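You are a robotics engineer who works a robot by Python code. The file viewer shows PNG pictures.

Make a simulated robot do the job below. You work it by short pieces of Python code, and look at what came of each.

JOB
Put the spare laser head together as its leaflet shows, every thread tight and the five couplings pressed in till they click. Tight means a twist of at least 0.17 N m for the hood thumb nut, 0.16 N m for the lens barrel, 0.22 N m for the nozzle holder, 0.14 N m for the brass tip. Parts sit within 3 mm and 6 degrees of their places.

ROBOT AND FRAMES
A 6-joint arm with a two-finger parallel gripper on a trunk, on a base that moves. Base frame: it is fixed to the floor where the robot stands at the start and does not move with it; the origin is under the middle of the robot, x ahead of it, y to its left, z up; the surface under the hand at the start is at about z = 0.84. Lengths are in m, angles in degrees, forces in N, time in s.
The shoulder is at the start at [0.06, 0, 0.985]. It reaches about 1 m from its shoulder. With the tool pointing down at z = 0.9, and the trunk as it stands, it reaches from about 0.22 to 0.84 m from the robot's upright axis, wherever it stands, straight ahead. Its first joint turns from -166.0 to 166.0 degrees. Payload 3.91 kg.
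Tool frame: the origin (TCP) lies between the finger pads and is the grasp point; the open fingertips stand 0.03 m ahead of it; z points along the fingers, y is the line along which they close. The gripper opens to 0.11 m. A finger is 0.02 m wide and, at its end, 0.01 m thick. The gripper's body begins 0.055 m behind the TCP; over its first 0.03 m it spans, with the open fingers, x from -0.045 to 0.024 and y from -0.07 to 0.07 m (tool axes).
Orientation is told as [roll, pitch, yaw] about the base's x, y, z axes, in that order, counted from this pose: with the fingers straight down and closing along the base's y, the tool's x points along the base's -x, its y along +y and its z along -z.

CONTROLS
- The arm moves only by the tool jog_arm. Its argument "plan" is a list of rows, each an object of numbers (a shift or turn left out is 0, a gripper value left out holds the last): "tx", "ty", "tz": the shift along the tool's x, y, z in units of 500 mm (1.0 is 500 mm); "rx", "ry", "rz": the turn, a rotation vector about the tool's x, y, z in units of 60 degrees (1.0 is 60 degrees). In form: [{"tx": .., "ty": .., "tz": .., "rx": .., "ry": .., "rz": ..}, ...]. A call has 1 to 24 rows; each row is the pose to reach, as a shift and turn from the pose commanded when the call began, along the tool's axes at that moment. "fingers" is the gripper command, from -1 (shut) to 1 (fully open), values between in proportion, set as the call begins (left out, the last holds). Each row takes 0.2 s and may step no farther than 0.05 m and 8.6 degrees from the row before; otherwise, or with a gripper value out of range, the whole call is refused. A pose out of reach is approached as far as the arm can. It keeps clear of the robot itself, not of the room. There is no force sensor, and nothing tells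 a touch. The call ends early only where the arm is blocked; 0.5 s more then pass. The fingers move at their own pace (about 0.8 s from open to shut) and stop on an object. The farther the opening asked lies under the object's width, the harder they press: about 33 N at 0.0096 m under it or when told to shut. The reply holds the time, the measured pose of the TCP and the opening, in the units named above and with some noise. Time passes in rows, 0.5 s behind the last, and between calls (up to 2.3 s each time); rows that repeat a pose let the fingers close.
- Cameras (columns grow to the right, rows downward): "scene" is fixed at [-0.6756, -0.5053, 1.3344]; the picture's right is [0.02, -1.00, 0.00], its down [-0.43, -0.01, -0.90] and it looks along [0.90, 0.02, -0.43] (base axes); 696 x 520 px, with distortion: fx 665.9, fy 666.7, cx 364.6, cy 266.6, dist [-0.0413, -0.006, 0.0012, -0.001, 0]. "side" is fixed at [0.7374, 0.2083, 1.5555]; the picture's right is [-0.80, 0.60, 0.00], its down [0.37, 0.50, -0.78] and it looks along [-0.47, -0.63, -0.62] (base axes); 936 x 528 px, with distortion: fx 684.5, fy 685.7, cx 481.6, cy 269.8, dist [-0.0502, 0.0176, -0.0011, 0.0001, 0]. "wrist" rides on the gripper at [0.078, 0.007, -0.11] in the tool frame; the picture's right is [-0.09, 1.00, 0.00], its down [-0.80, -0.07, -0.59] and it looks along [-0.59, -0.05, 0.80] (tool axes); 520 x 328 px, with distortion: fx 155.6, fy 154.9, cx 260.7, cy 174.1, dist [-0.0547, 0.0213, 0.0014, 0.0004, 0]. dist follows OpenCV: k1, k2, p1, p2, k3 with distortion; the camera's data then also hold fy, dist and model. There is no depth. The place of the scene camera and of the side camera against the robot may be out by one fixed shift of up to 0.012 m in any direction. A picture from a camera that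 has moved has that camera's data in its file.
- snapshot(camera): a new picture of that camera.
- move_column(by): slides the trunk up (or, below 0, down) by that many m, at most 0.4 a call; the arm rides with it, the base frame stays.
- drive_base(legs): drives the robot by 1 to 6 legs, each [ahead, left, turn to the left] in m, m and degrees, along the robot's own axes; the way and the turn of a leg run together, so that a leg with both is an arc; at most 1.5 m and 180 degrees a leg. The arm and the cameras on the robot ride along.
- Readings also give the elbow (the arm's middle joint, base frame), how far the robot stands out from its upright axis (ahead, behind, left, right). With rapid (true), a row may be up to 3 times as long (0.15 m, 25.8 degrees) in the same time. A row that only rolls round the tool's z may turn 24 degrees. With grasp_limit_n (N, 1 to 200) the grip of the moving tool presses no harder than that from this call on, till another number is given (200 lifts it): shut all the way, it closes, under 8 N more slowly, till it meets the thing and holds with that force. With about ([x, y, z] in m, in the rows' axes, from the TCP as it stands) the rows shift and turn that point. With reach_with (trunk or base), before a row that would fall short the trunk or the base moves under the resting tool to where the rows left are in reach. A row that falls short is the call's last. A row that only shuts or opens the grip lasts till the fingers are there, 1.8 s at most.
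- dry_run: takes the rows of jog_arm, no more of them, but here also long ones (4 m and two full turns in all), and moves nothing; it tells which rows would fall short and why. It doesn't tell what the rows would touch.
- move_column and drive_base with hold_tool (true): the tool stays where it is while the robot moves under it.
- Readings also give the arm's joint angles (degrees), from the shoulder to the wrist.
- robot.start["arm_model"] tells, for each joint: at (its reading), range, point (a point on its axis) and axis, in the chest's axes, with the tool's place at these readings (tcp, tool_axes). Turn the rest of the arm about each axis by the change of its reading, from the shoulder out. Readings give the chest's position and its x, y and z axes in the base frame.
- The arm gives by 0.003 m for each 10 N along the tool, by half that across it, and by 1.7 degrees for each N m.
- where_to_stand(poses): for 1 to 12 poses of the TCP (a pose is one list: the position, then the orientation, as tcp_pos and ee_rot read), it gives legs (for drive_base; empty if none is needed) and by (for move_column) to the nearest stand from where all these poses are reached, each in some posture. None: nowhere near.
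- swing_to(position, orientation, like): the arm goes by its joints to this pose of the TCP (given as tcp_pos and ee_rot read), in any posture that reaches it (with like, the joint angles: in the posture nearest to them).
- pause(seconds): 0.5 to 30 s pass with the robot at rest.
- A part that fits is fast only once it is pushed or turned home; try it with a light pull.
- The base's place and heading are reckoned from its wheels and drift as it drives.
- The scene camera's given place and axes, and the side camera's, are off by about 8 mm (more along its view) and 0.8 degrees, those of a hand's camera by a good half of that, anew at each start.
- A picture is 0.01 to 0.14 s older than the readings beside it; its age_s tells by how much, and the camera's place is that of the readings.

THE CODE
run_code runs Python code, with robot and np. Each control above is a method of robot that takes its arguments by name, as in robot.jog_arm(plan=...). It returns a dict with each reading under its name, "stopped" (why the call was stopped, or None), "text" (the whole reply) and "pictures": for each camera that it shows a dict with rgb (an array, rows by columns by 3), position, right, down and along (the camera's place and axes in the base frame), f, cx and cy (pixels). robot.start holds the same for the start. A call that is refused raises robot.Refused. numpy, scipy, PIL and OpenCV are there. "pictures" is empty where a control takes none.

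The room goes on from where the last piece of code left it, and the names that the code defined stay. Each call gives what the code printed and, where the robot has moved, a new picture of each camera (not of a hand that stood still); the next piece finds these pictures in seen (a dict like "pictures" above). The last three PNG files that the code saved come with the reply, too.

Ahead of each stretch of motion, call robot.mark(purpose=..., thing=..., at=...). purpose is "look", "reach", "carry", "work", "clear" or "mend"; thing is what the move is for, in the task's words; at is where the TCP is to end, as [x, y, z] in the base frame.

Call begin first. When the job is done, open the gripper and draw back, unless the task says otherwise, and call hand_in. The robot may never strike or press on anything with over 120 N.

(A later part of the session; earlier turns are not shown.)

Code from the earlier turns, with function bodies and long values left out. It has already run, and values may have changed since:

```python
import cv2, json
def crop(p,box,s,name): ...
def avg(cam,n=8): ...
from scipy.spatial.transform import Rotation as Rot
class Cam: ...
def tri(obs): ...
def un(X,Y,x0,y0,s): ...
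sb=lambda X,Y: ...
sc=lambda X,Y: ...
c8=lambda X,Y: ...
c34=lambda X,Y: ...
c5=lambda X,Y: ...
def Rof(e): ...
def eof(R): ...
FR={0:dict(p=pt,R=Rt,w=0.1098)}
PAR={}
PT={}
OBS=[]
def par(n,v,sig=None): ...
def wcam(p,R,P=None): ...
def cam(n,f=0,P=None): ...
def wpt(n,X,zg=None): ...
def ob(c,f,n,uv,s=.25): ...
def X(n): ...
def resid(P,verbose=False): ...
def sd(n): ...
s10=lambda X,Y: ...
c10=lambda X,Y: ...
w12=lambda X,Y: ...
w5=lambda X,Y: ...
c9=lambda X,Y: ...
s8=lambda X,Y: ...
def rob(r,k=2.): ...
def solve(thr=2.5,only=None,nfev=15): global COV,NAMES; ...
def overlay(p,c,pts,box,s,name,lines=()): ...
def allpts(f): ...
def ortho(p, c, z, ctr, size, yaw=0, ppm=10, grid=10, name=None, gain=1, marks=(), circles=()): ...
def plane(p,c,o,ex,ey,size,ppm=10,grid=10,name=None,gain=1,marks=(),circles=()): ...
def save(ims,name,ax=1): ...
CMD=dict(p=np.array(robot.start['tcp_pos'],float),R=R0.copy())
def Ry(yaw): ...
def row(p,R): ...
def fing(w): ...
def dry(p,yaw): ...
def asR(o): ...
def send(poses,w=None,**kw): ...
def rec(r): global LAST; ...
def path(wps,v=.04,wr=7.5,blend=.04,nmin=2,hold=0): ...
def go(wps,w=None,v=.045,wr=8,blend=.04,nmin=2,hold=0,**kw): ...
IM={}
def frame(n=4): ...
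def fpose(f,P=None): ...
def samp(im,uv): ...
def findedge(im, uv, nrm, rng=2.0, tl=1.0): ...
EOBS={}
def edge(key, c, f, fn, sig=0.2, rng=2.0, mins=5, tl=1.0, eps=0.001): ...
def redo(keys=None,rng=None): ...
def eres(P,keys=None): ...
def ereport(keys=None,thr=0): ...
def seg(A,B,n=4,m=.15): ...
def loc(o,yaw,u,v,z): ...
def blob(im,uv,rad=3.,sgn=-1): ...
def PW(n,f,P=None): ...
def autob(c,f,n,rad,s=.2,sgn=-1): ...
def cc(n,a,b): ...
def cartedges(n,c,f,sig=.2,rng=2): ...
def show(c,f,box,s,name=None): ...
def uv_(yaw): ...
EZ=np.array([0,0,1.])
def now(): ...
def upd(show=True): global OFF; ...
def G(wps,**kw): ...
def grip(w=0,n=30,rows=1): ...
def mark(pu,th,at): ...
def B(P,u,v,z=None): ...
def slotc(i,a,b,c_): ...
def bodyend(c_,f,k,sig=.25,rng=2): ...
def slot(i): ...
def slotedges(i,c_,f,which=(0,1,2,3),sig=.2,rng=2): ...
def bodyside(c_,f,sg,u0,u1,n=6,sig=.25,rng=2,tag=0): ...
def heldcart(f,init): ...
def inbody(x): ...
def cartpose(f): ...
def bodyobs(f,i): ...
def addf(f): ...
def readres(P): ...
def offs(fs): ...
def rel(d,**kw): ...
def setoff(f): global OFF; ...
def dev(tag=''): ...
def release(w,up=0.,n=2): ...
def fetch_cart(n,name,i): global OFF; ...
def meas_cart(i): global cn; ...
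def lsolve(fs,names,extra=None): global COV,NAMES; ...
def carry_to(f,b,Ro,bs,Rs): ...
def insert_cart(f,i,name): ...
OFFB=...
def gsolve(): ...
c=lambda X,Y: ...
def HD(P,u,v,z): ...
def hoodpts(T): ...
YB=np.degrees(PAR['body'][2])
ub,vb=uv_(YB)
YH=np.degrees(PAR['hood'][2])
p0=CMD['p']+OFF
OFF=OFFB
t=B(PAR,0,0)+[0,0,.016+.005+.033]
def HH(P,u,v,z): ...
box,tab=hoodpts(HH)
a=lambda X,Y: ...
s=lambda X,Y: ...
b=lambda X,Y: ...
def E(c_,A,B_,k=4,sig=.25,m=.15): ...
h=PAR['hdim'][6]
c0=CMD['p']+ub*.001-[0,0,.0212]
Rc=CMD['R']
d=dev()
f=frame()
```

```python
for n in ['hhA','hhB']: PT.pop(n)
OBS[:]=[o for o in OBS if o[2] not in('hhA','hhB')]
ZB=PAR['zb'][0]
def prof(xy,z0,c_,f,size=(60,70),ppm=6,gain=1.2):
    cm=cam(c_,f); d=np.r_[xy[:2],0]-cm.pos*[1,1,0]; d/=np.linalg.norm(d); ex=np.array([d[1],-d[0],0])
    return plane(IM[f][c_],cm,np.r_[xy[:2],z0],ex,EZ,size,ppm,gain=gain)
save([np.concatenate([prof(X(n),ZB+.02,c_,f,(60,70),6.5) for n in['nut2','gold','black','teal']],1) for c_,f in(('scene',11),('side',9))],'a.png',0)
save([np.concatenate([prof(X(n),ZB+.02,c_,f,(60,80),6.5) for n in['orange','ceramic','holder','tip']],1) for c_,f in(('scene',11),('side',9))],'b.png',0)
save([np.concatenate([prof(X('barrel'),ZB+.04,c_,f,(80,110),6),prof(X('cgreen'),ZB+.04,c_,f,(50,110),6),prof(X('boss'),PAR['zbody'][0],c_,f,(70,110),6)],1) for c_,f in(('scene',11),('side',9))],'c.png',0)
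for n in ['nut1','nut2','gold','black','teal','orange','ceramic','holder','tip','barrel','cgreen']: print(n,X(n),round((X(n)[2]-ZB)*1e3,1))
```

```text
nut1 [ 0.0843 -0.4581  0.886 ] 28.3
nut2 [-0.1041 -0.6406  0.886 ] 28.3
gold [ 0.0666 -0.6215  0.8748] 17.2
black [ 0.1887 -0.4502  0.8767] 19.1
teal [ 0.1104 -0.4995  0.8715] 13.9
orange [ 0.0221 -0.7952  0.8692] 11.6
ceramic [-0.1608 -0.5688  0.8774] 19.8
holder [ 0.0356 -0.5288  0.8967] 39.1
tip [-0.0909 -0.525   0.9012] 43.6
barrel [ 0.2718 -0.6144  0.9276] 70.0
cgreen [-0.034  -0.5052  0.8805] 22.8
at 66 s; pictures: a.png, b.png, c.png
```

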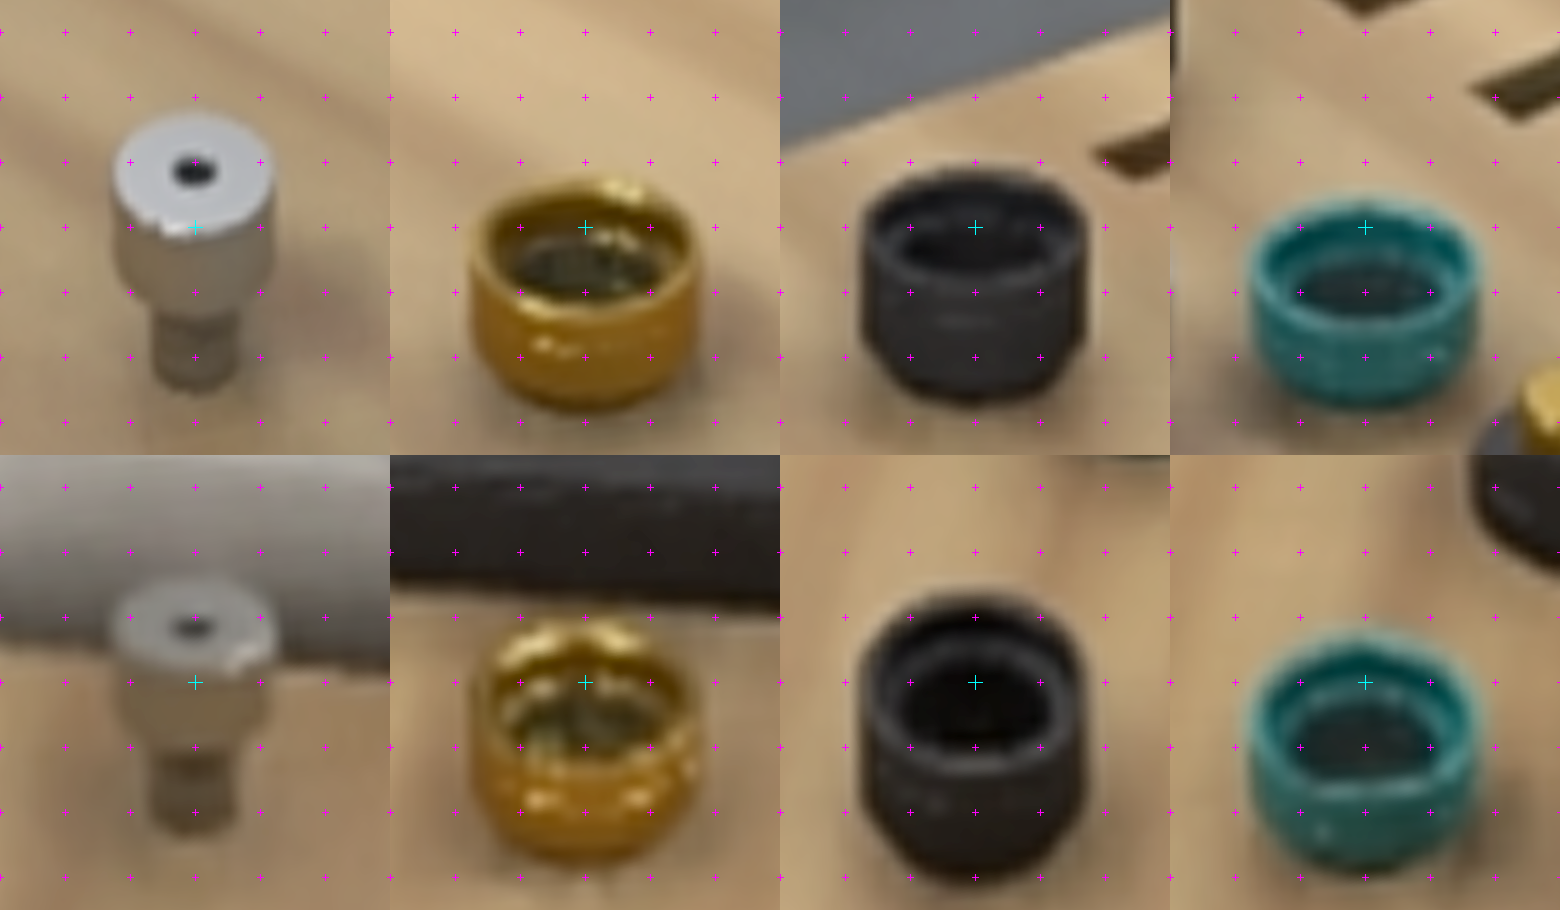

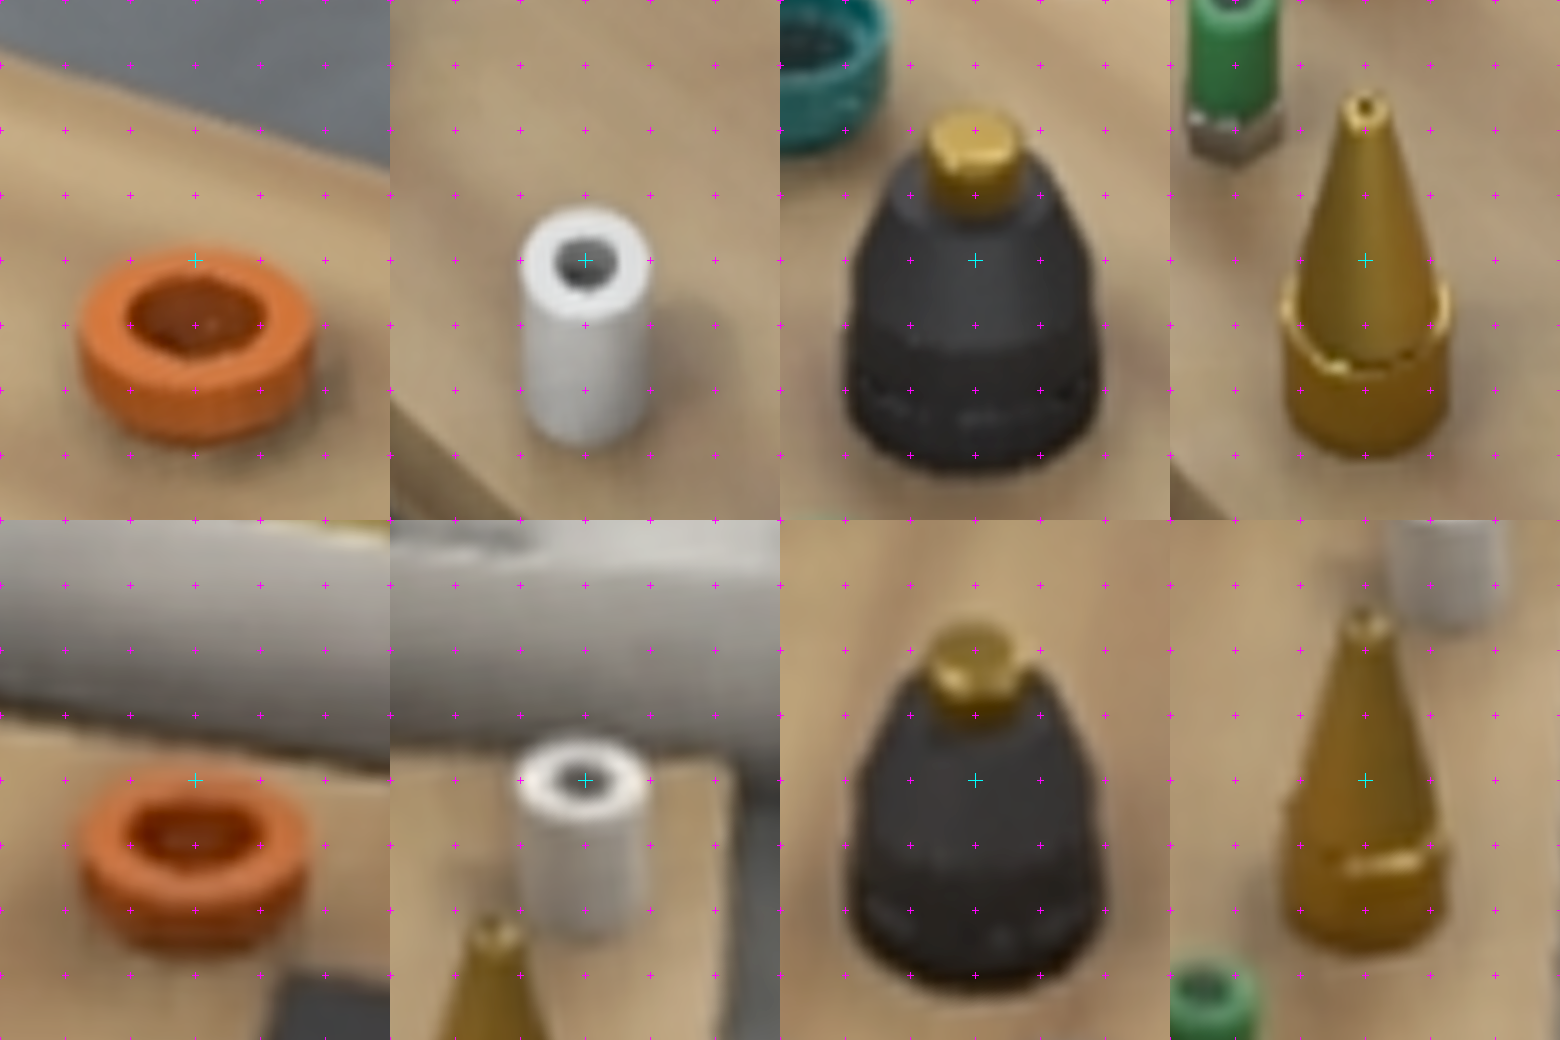

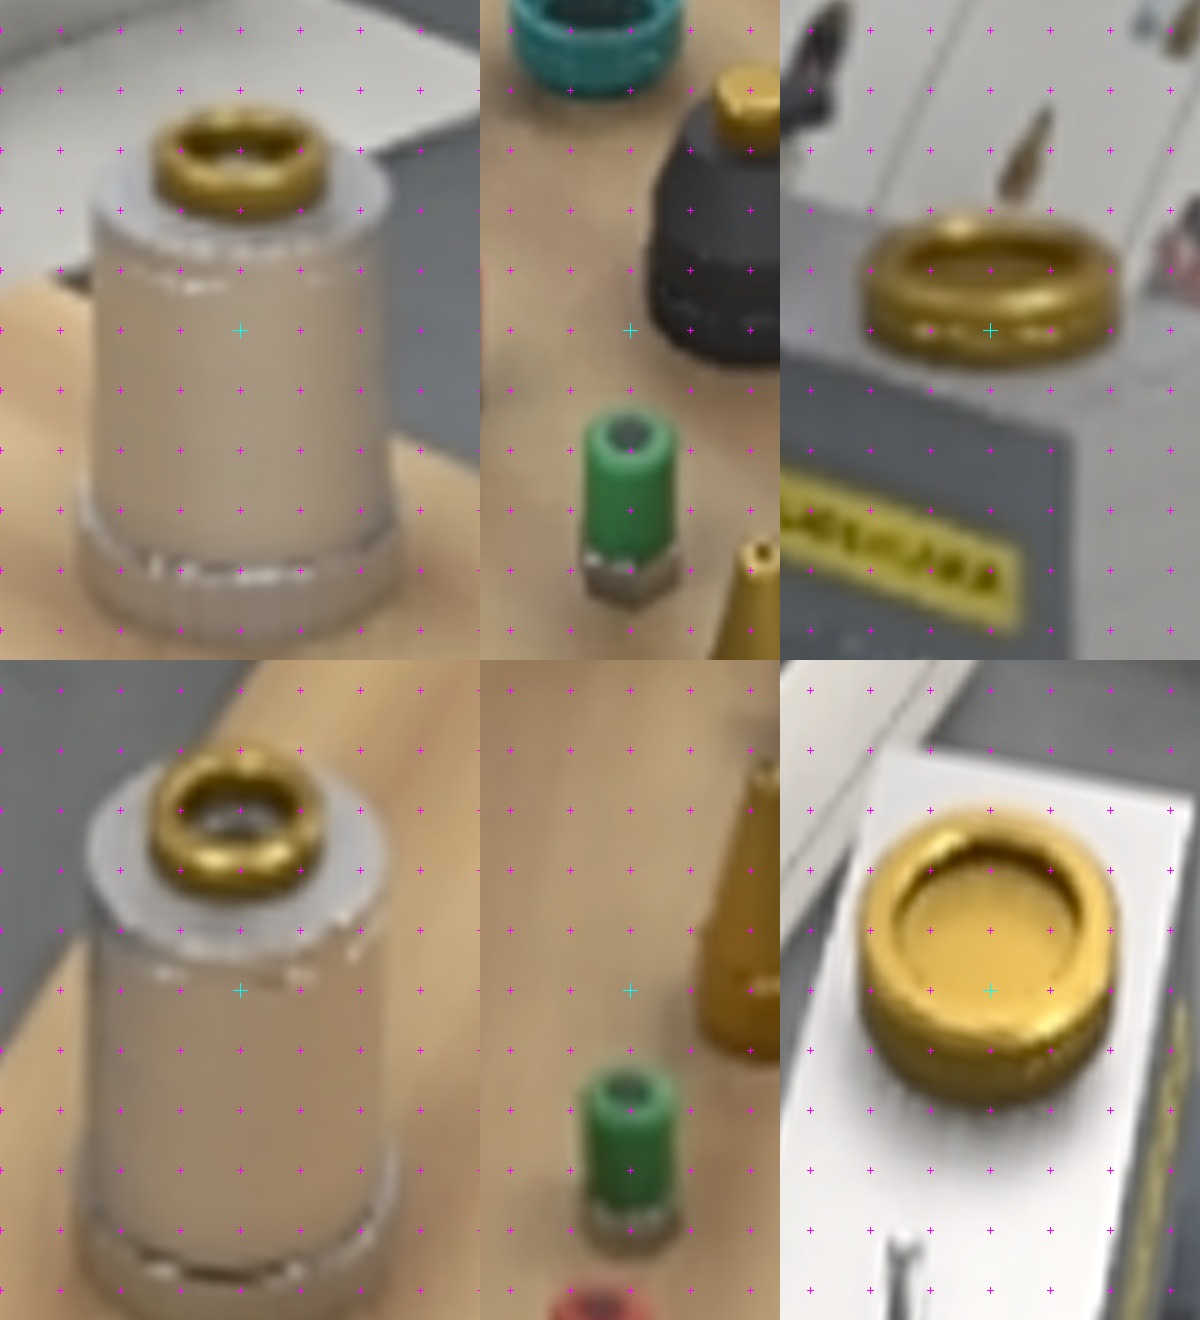

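```python
def basis(O,c_,f):
    o,ax=O(PAR); d=cam(c_,f).pos-o; d-=ax*(d@ax); d/=np.linalg.norm(d); return d
def val(x,P): return x(P) if callable(x) else x
def circ(key,c_,f,O,r,h,a0=0,a1=360,n=12,sig=.3,rng=2,mins=5):
    d0=basis(O,c_,f); an=np.radians(np.linspace(a0,a1,n,endpoint=(a1-a0)%360!=0))
    def fn(P,d):
        o,ax=O(P); e1=d0-ax*(d0@ax); e1/=np.linalg.norm(e1); e2=np.cross(ax,e1); t=an+d
        return o+ax*val(h,P)+val(r,P)*(np.cos(t)[:,None]*e1+np.sin(t)[:,None]*e2)
    edge(key,c_,f,fn,sig,rng,mins,.7)
def sil(key,c_,f,O,r,h0,h1,sides=(-1,1),n=2,sig=.3,rng=2,r1=None,mins=5):
    d0=basis(O,c_,f); o,ax=O(PAR); D=np.linalg.norm(np.cross(cam(c_,f).pos-o,ax))
    for sg in sides:
        def A(P,h,r_,sg=sg):
            o,ax=O(P); e1=d0-ax*(d0@ax); e1/=np.linalg.norm(e1); e2=np.cross(ax,e1); rr=val(r_,P); k=rr/D
            return o+ax*h+rr*(k*e1+sg*np.sqrt(1-k*k)*e2)
        edge((key,sg),c_,f,seg(lambda P,A=A:A(P,h0,r),lambda P,A=A:A(P,h1,r if r1 is None else r1),n,0.0),sig,rng,mins,.7)
def onboard(n): return lambda P:(np.r_[P[n][:2],P['zb'][0]],EZ)
def newframe(n=4):
    f=frame(n); addf(f); PAR['f%d'%f][:3]=((CMD['p']+OFF)+FR[f]['rp']+fpose(f)[0])/3-fpose(f)[0]; return f
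def screws(f,cams=('scene','side')):
    p,R=fpose(f)
    for c_ in cams:
        v=R.T@(cam(c_).pos-p); v/=np.linalg.norm(v)
        if abs(v[0])<.35: continue
        for n in (['s+2','s+1','s-1','s-2'] if v[0]>0 else ['bs+2','bs-2']):
            try: d=autob(c_,f,n,2. if c_=='scene' else 2.3,.3)
            except Exception as e: d=np.array([9,9])
            if not np.abs(d).max()<1.6: OBS[:]=[o for o in OBS if o[:3]!=(c_,f,n)]
def fit(f,names=(),fs=None,rep=.45,extra=None):
    names=['f%d'%f]+list(names); fs=[f] if fs is None else fs
    for it in range(2):
        lsolve(fs,names,extra); redo(lambda q:q[2]==f,1.5)
    lsolve(fs,names,extra); ereport([q for q in EOBS if q[2]==f],rep)
    for c_,ff,n,uv,s in OBS:
        if ff==f:
            e=cam(c_,f).proj(PW(n,f))-uv
            if np.abs(e).max()>2*s: print('  out',c_,n,e)
    offs([f])
def view(f,x,name='a.png',hw=(45,30,22),size=540,cams=('wrist','side','scene')):
    ims=[]
    for c_,h in zip(('wrist','side','scene'),hw):
        if c_ not in cams: continue
        H_,W_=IM[f][c_]['rgb'].shape[:2]; u=np.round(cam(c_,f).proj(x)).astype(int); u=np.clip(u,[h,h],[W_-h,H_-h]); box=(u[0]-h,u[1]-h,u[0]+h,u[1]+h); s=size/(2*h)
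        im=overlay(IM[f][c_],cam(c_,f),[],box,s,None)
        T=lambda q:tuple(np.round(((q-box[:2]+.5)*s-.5)*16).astype(int))
        for k,e in EOBS.items():
            if k[1:]==(c_,f):
                for q,w_,m in zip(e['uv'],e['wt'],cam(c_,f).proj(e['fn'](PAR,0))):
                    if w_>0: cv2.circle(im,T(q),32,(0,255,0),-1,cv2.LINE_AA,4)
                    cv2.circle(im,T(m),22,(255,0,255),-1,cv2.LINE_AA,4)
        for cc_,ff,n,uv,s_ in OBS:
            if (cc_,ff)==(c_,f): cv2.circle(im,T(uv),32,(0,255,0),-1,cv2.LINE_AA,4); cv2.circle(im,T(cam(c_,f).proj(PW(n,f))),22,(255,0,255),-1,cv2.LINE_AA,4)
        ims.append(cv2.resize(im,(size,size)))
    if name: save(ims,name)
    return np.concatenate(ims,1)
mark('clear','hood',B(PAR,0,0)+[0,0,.08])
release(.07,.001,1)
OFF=np.array([-.5,.7,1.2])*1e-3
t=X('nut1')+[0,0,.03+.008]; mark('reach','hood thumb nut',t-[0,0,.018])
p0=CMD['p']+OFF
G([(np.r_[p0[:2],1.0],YB)],v=.03) if False else None
ps=path([(np.r_[CMD['p'][:2],1.0],YB),(np.r_[t[:2],.98]-OFF,10),(t-OFF,10)],.045,8,.03)
send(ps[:2]); r=send(ps[2:],.042) if False else send(ps[2:],.042); dev()
f=newframe(); screws(f)
par('rnut',[.0125],.002)
O=onboard('nut1'); hn=lambda P:P['zn'][0]-P['zb'][0]
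circ('top','wrist',f,O,lambda P:P['rnut'][0],hn,rng=2.5); print(autob('wrist',f,'nut1',5,.2))
fit(f,['rnut']); print(PAR['rnut']); view(f,X('nut1'),hw=(50,40,40));
```

```text
t66.5 tcp [ 0.5332 -0.3019  0.9511] rot [0.1, 0.1, 53.8] err mm [0.2 0.7 0.9] deg [-0.02  0.14 -0.1 ] w 0.0698 j7 -79.6 chest z 0.9852 
t67.4 tcp [ 0.5158 -0.3094  0.9986] rot [0.1, 0.1, 52.6] err mm [-3.1 -1.9  0. ] deg [-0.02  0.14  0.02] w 0.0698 j7 -79.8 chest z 0.9852 
t71.0 tcp [ 0.0841 -0.4575  0.9238] rot [0.1, -0.2, 10.0] err mm [-0.7  1.3  1. ] deg [ 0.13 -0.18  0.  ] w 0.0423 j7 -89.0 chest z 0.9848 
    dev mm [-0.91  0.92 -0.28]
frame 13 cam-derived [ 0.0833 -0.4567  0.9233] [ 0.2866 -0.1745  9.9498]
[0.04 0.36]
13 true-cmd [-1.55  1.3   1.06] true-read [-0.86  0.01  0.02] rot [ 0.22 -0.18  0.01]
[0.0124]
at 71 s; pictures: scene, wrist, side, a.png
```

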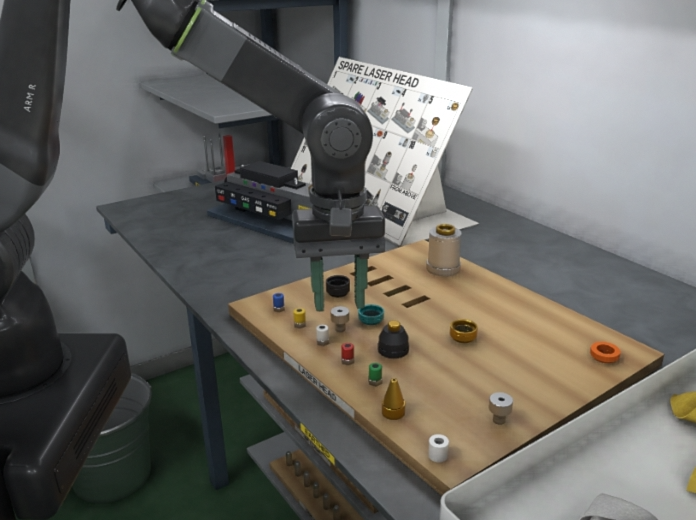

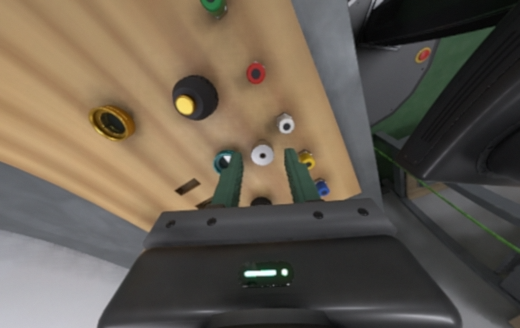

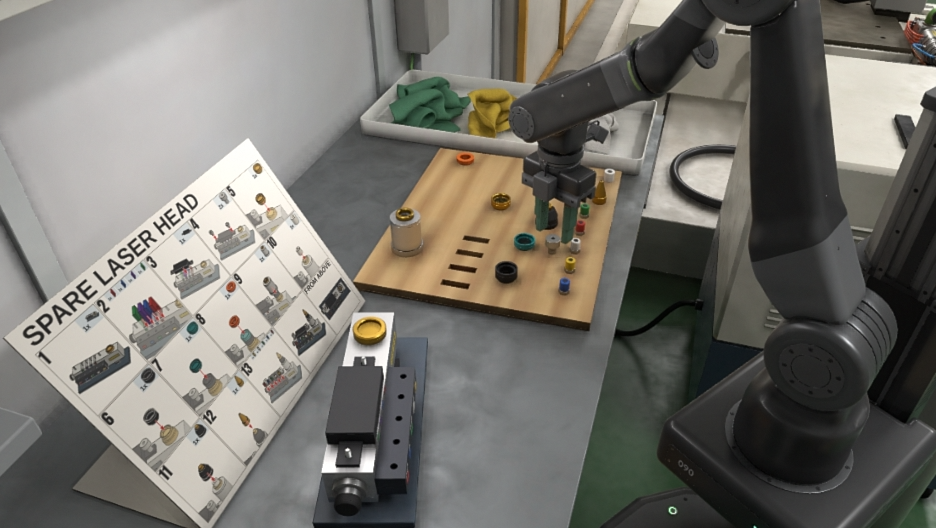

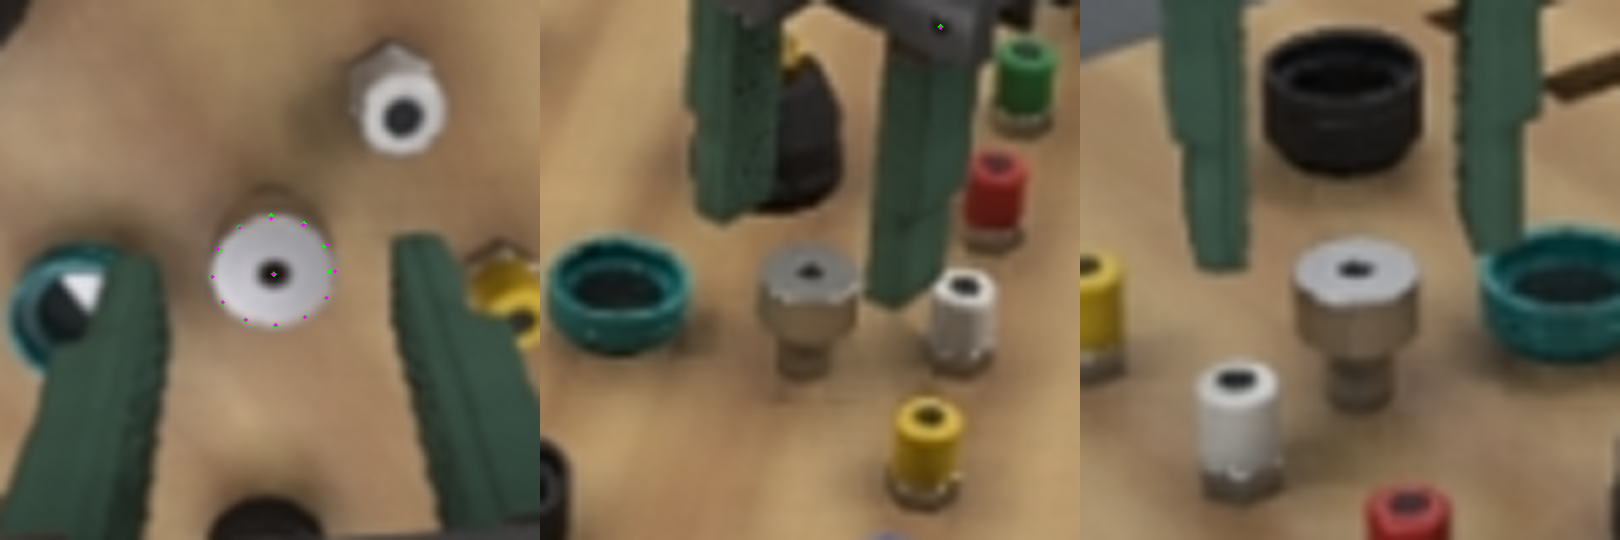

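```python
setoff(13)
t=X('nut1')+[0,0,.03-.010]
G([(t,10)],v=.01); dev(); grip(0,20); dev()
fg=newframe(2)
ST1=B(PAR,-.07,0); ST2=B(PAR,.07,0)
p0=CMD['p'].copy(); OFF=OFFB
t=ST1+[0,0,.016+.005+.0283+.02]
mark('carry','hood thumb nut',t-[0,0,.006])
go([(p0+[0,0,.03],10),(np.r_[p0[:2],1.0]+[.04,.01,0],25),(np.r_[t[:2],1.015]-OFF,130),(t-OFF,130)],blend=.03); dev()
f=newframe()
save([show('wrist',f,(170,70,350,220),4.6)[:690], show('side',f,(315,290,415,390),6.9)],'a.png'); view(f,t-[0,0,.04],'b.png');
```

```text
OFF [-1.5507  1.3019  1.0591]
t72.0 tcp [ 0.0858 -0.4589  0.9048] rot [0.2, -0.2, 10.0] err mm [-0.   0.5 -0.1] deg [ 0.23 -0.16  0.  ] w 0.0423 j7 -88.9 chest z 0.9848 
    dev mm [ 1.35 -1.15 -1.11]
t73.1 tcp [ 0.0856 -0.4588  0.9049] rot [-0.2, -0.3, 9.9] err mm [-0.2  0.6  0. ] deg [-0.15 -0.33 -0.1 ] w 0.0227 j7 -88.9 chest z 0.9848 
    dev mm [ 0.52 -0.33 -1.52]
frame 14 cam-derived [ 0.0846 -0.4579  0.9037] [-0.065  -0.1486  9.947 ]
t77.9 tcp [ 0.4897 -0.3596  0.9897] rot [0.1, -0.1, 129.9] err mm [-1.4  0.4  2.5] deg [ 0.01  0.14 -0.1 ] w 0.0223 j7 -163.2 chest z 0.9863 
    dev mm [-0.21 -0.66  0.78]
frame 15 cam-derived [ 0.4897 -0.3586  0.9871] [  0.2153  -0.1071 129.9018]
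at 78 s; pictures: scene, wrist, side, a.png, b.png
```

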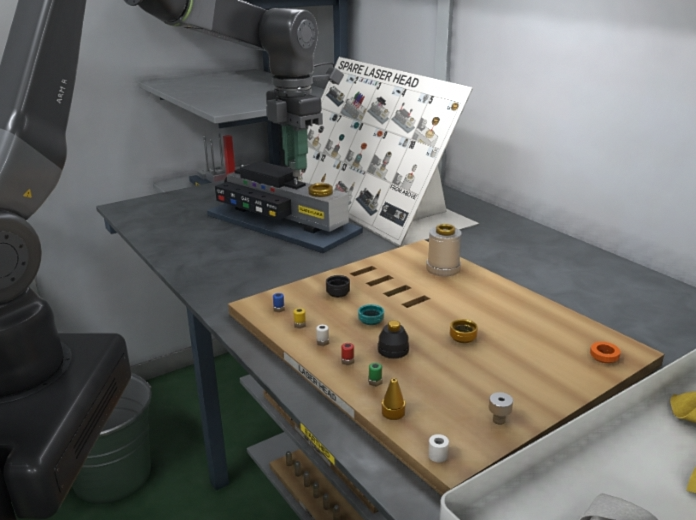

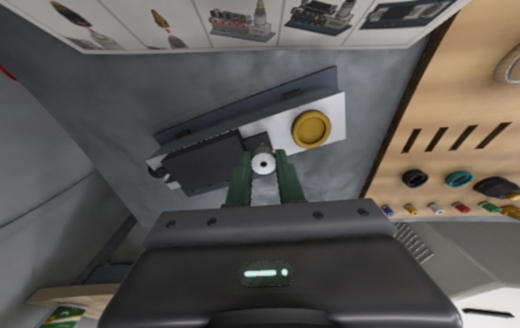

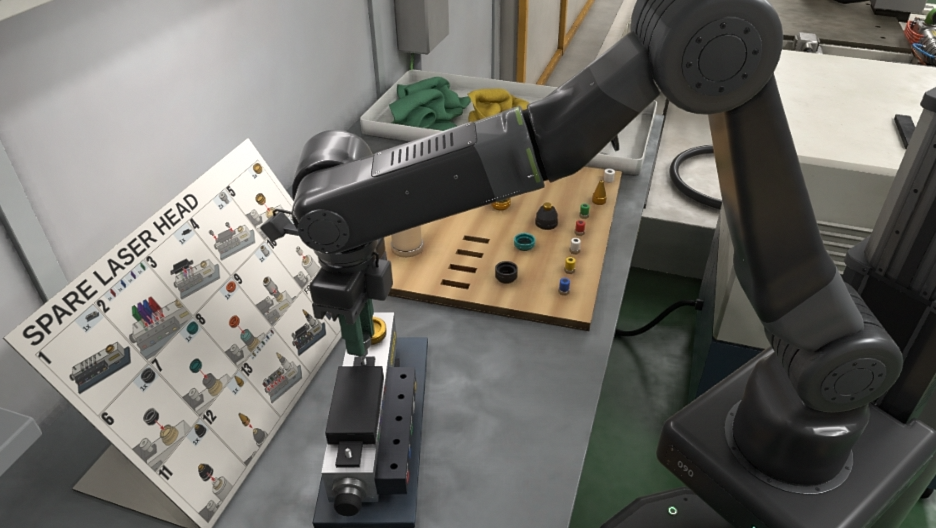

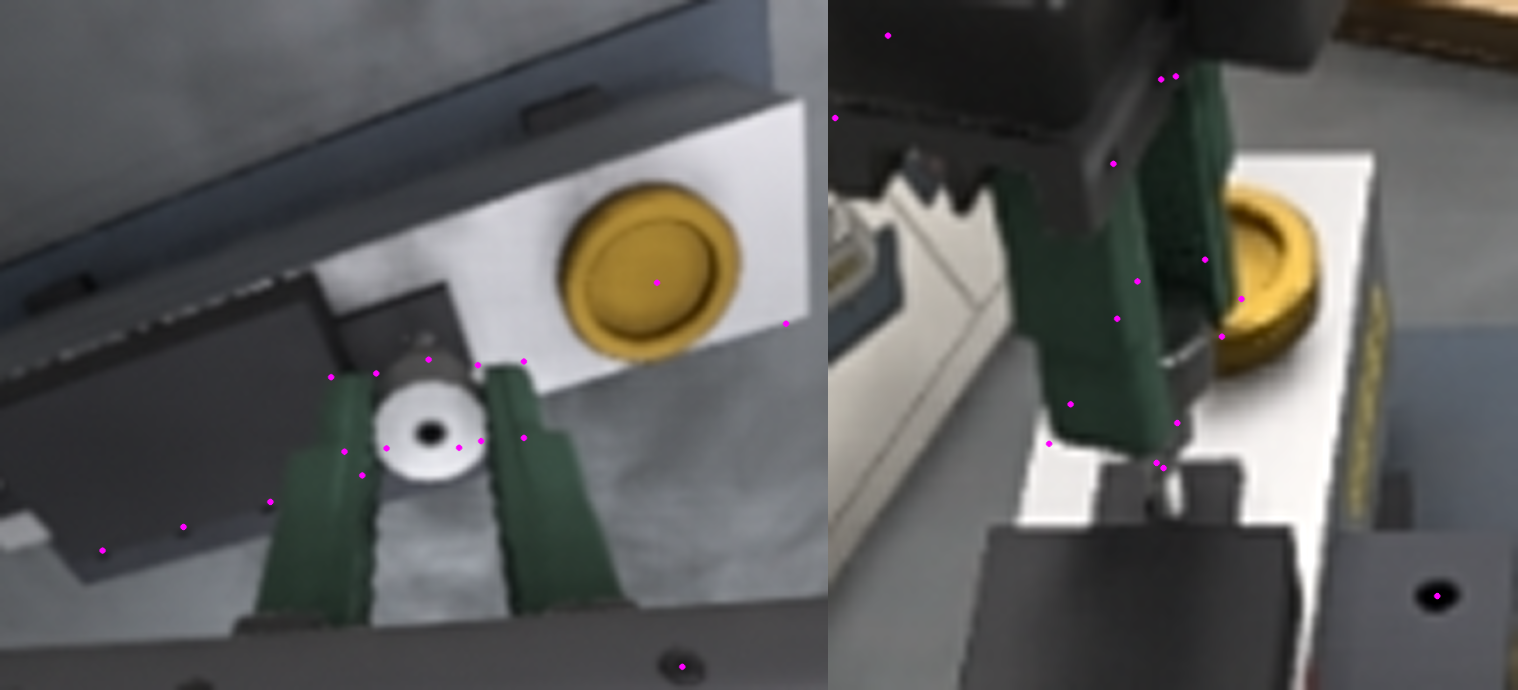

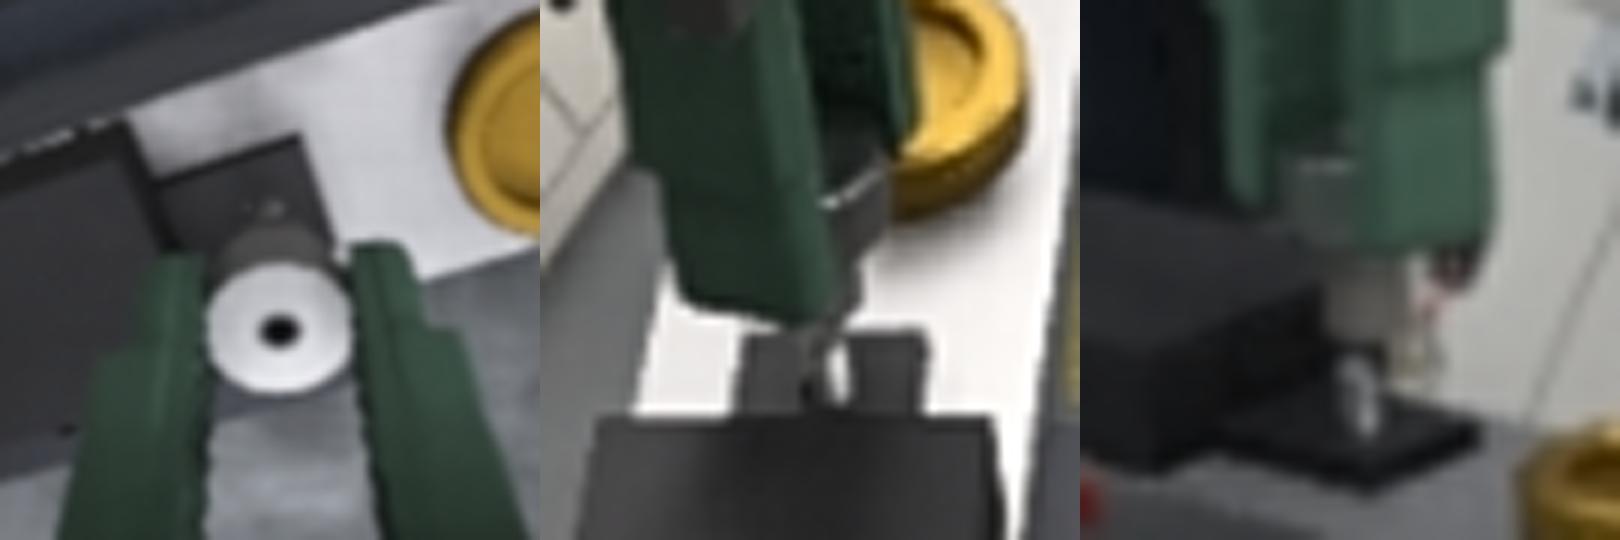

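```python
def heldround(f,zb,x=0,sig=(.0015,.0004,.0008,.01,.015)):
    n='hr%d'%f; par(n,[x,0,zb,0,0],np.array(sig))
    def O(P):
        p,R=fpose(f,P); q=P[n]; return p+R@q[:3],R@cv2.Rodrigues(np.array([q[3],q[4],0.]))[0]@np.array([0,0,-1.])
    return O
def axpt(name,O,h): PT[name]=('w',lambda P,w:O(P)[0]+O(P)[1]*h)
def report(O,target,h=.02):
    o,ax=O(PAR); print('bottom',inbody(o)-inbody(target),'tilt deg (u,v)',np.round(np.degrees([ax@ub,ax@vb]),2))
def HS(P,u,v,z): return B(P,u+P['hs'][0],v+P['hs'][1]+u*P['hs'][2],P['zbody'][0]+z)
par('hs',[0,0,0],np.array([.0003,.0003,.003]))
sbox,stab=hoodpts(HS)
f=15
# height of the nut in the hand, from the grasp picture
O=onboard('nut1'); screws(14); autob('wrist',14,'cred',6,.3); autob('wrist',14,'cwhite',5,.3); fit(14); zb_=(fpose(14)[1].T@(O(PAR)[0]-fpose(14)[0])); print('grasp',zb_)
O=heldround(f,zb_[2]); axpt('top15',O,.0283); print(autob('wrist',f,'top15',5,.2))
circ('top','wrist',f,O,.0124,.0283,-50,50,4); circ('top2','wrist',f,O,.0124,.0283,130,230,4)
bodyside('wrist',f,-1,-.165,-.075,6,.25); bodyside('wrist',f,1,-.165,-.152,2,.25); bodyside('wrist',f,1,-.12,-.105,2,.25,tag=1); bodyend('wrist',f,5)
edge('tabend','wrist',f,seg(stab(-1,-1,1),stab(-1,0,1),2,.3),.3)
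sil('stem','scene',f,O,.0065,.003,.012,sig=.4); sil('head','side',f,O,.0124,.019,.025,(1,)); sil('stem','side',f,O,.0065,.002,.006,(1,))
fit(f,['hr15']); print(PAR['hr15'],sd('hr15'),sd('f15')); report(O,ST1+[0,0,.016]); view(f,ST1+[0,0,.03],hw=(90,25,18));
```

```text
out wrist cred [ 0.0666 -0.6477]
14 true-cmd [-1.39  0.74  0.11] true-read [-1.15  0.15  0.1 ] rot [-0.13 -0.24 -0.06]
grasp [0.0002 0.0007 0.0474]
[-0.14 -0.15]
   (('stem', -1), 'scene', 15) 2 mean 0.57 rms 0.92
15 true-cmd [-1.65 -0.32  1.38] true-read [-0.21 -0.67 -1.17] rot [-0.01  0.16 -0.06]
[-0.0003 -0.0001  0.0476 -0.0014 -0.0123] [0.0003 0.0002 0.0004 0.0078 0.0095] [0.0002 0.0001 0.0003 0.0009 0.0009 0.0009]
bottom [-1.559  -0.0259  6.4716] tilt deg (u,v) [ 0.01 -0.83]
at 78 s; pictures: a.png
```

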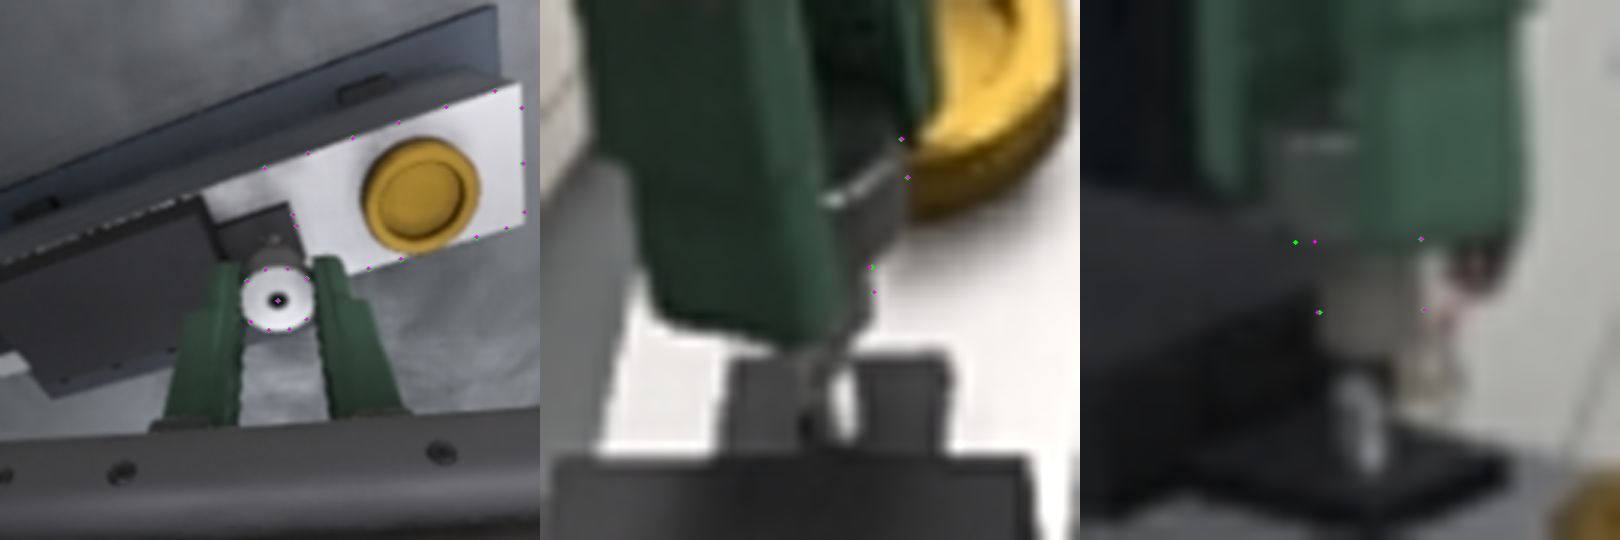

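```python
setoff(15)
c0=CMD['p']+ub*.0015+[0,0,-.0065]; Rc=CMD['R']
send([(c0+[0,0,z],Rc) for z in(.004,.0015,-.001,-.0035)]); dev()
def bodyfix(f,segs=((-1,-.165,-.075,6),),end=True,holes=()):
    for i,(sg,u0,u1,n) in enumerate(segs): bodyside('wrist',f,sg,u0,u1,n,.25,2.5,tag=i)
    if end: bodyend('wrist',f,5,rng=2.5)
    for h in holes: autob('wrist',f,h,5,.15)
def nutfit(f,zb,x=0,sig=(.0015,.0004,.0008,.005,.005)):
    O=heldround(f,zb,x,sig); axpt('top%d'%f,O,.0283); autob('wrist',f,'top%d'%f,5,.2)
    circ('top','wrist',f,O,.0124,.0283,-50,50,4); circ('top2','wrist',f,O,.0124,.0283,130,230,4); return O
f=newframe(); O=nutfit(f,.0476)
bodyfix(f,((-1,-.165,-.075,6),(1,-.165,-.152,2),(1,-.12,-.105,2))); edge('tabend','wrist',f,seg(stab(-1,-1,1),stab(-1,0,1),2,.3),.3)
sil('head','side',f,O,.0124,.019,.025,(1,))
fit(f,['hr%d'%f]); print(PAR['hr%d'%f]); report(O,ST1+[0,0,.016]); view(f,ST1+[0,0,.02],hw=(40,25,18));
```

```text
OFF [-1.6496 -0.3168  1.3774]
t78.9 tcp [ 0.4909 -0.3577  0.9809] rot [0.3, -0.2, 129.9] err mm [-1.1  1.   3.7] deg [-0.04  0.36 -0.1 ] w 0.0223 j7 -162.8 chest z 0.9864 
    dev mm [0.78 1.21 2.44]
frame 16 cam-derived [ 0.491  -0.3575  0.9808] [  0.3798  -0.1722 129.8438]
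16 true-cmd [-1.1   0.1   3.74] true-read [ 0.02 -0.94 -0.01] rot [-0.06  0.34 -0.08]
[ 0.0001 -0.0001  0.0474 -0.0006 -0.0007]
bottom [ 0.3738 -0.5934 -0.9357] tilt deg (u,v) [ 0.27 -0.29]
at 79 s; pictures: scene, wrist, side, a.png
```

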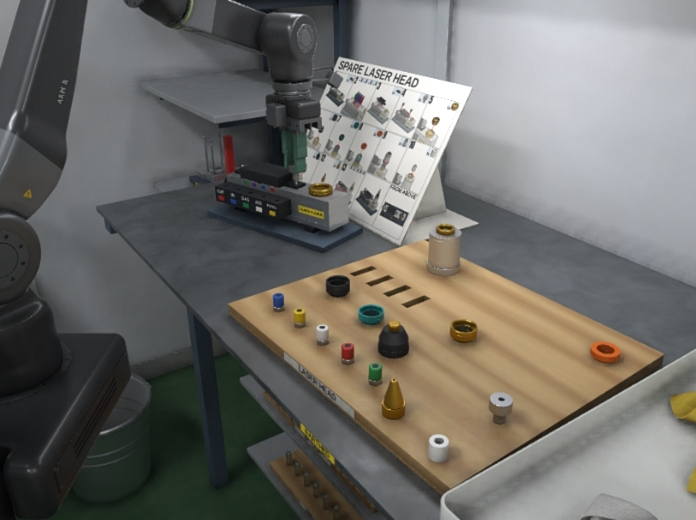

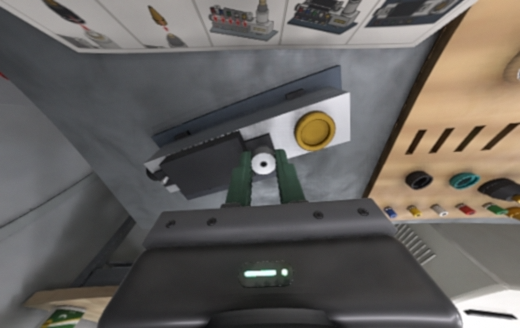

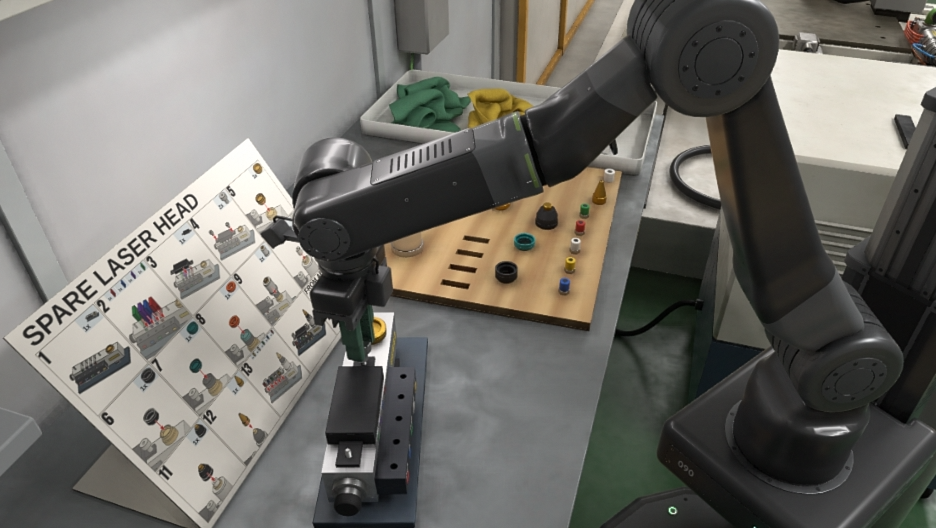

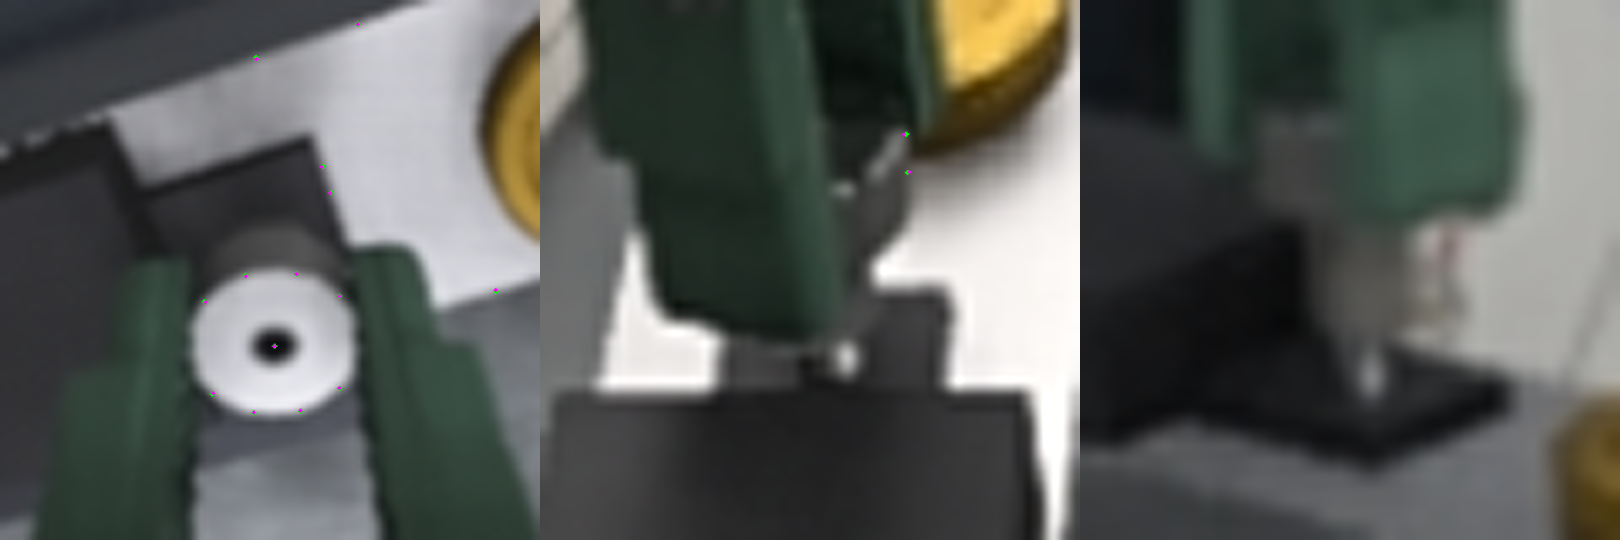

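```python
def yawof(R): return np.degrees(np.arctan2(-R[0,1],R[1,1]))
def twist_rows(ang,dz=0,shift=(0,0,0),ecc=(0,0),step=22,ease=True):
    # ang>0: clockwise seen from above; about the vertical through the held part's axis (ecc in tool x,y)
    n=int(np.ceil(abs(ang)/step+(1 if ease else 0))); wt=np.ones(n)
    if ease and n>=4: wt[0]=.55; wt[-1]=.45
    s=np.cumsum(wt)/wt.sum(); e=np.array([ecc[0],ecc[1],0]); c=CMD['p']+CMD['R']@e; out=[]
    for i,k in enumerate(s):
        R=CMD['R']@Rot.from_rotvec([0,0,np.radians(ang*k)]).as_matrix()
        out.append((c-R@e+[0,0,dz*k]+np.array(shift)*min(1,(i+1)/3),R))
    return out
def row(p,R,prev=None):
    t=CMD['R'].T@(np.array(p)-CMD['p'])/.5; r=Rot.from_matrix(CMD['R'].T@R).as_rotvec(degrees=True)
    if prev is not None and np.linalg.norm(r)>1e-6:
        a=np.linalg.norm(r); r=min([r,r*(a-360)/a,r*(a+360)/a],key=lambda q:np.linalg.norm(q-prev))
    r=r/60
    return dict(tx=float(t[0]),ty=float(t[1]),tz=float(t[2]),rx=float(r[0]),ry=float(r[1]),rz=float(r[2]))
def send(poses,w=None,**kw):
    plan=[];prev=np.zeros(3)
    for p,R in poses:
        q=row(p,R,prev); prev=np.array([q['rx'],q['ry'],q['rz']])*60; plan.append(q)
    if w is not None: kw['fingers']=fing(w)
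    r=robot.jog_arm(plan=plan,**kw)
    CMD['p'],CMD['R']=np.array(poses[-1][0],float),poses[-1][1]
    rec(r); return r
mark('work','hood thumb nut',ST1+[0,0,.06])
try:
    send(twist_rows(325,-.0015,vb*.0004-ub*.0002)); dev()
except robot.Refused as e: print('refused',e)
f=newframe(); view(f,ST1+[0,0,.02],hw=(70,25,18));
```

```text
t82.5 tcp [ 0.4906 -0.3583  0.9768] rot [0.0, 0.0, 164.8] err mm [-1.   0.4  1.1] deg [ 0.   0.  -0.2] w 0.0223 j7 162.2 chest z 0.9863 
    dev mm [ 0.8   1.95 -0.97]
frame 17 cam-derived [ 0.4903 -0.3557  0.9751] [  0.1912  -0.0683 164.8351]
at 82 s; pictures: scene, wrist, side, a.png
```

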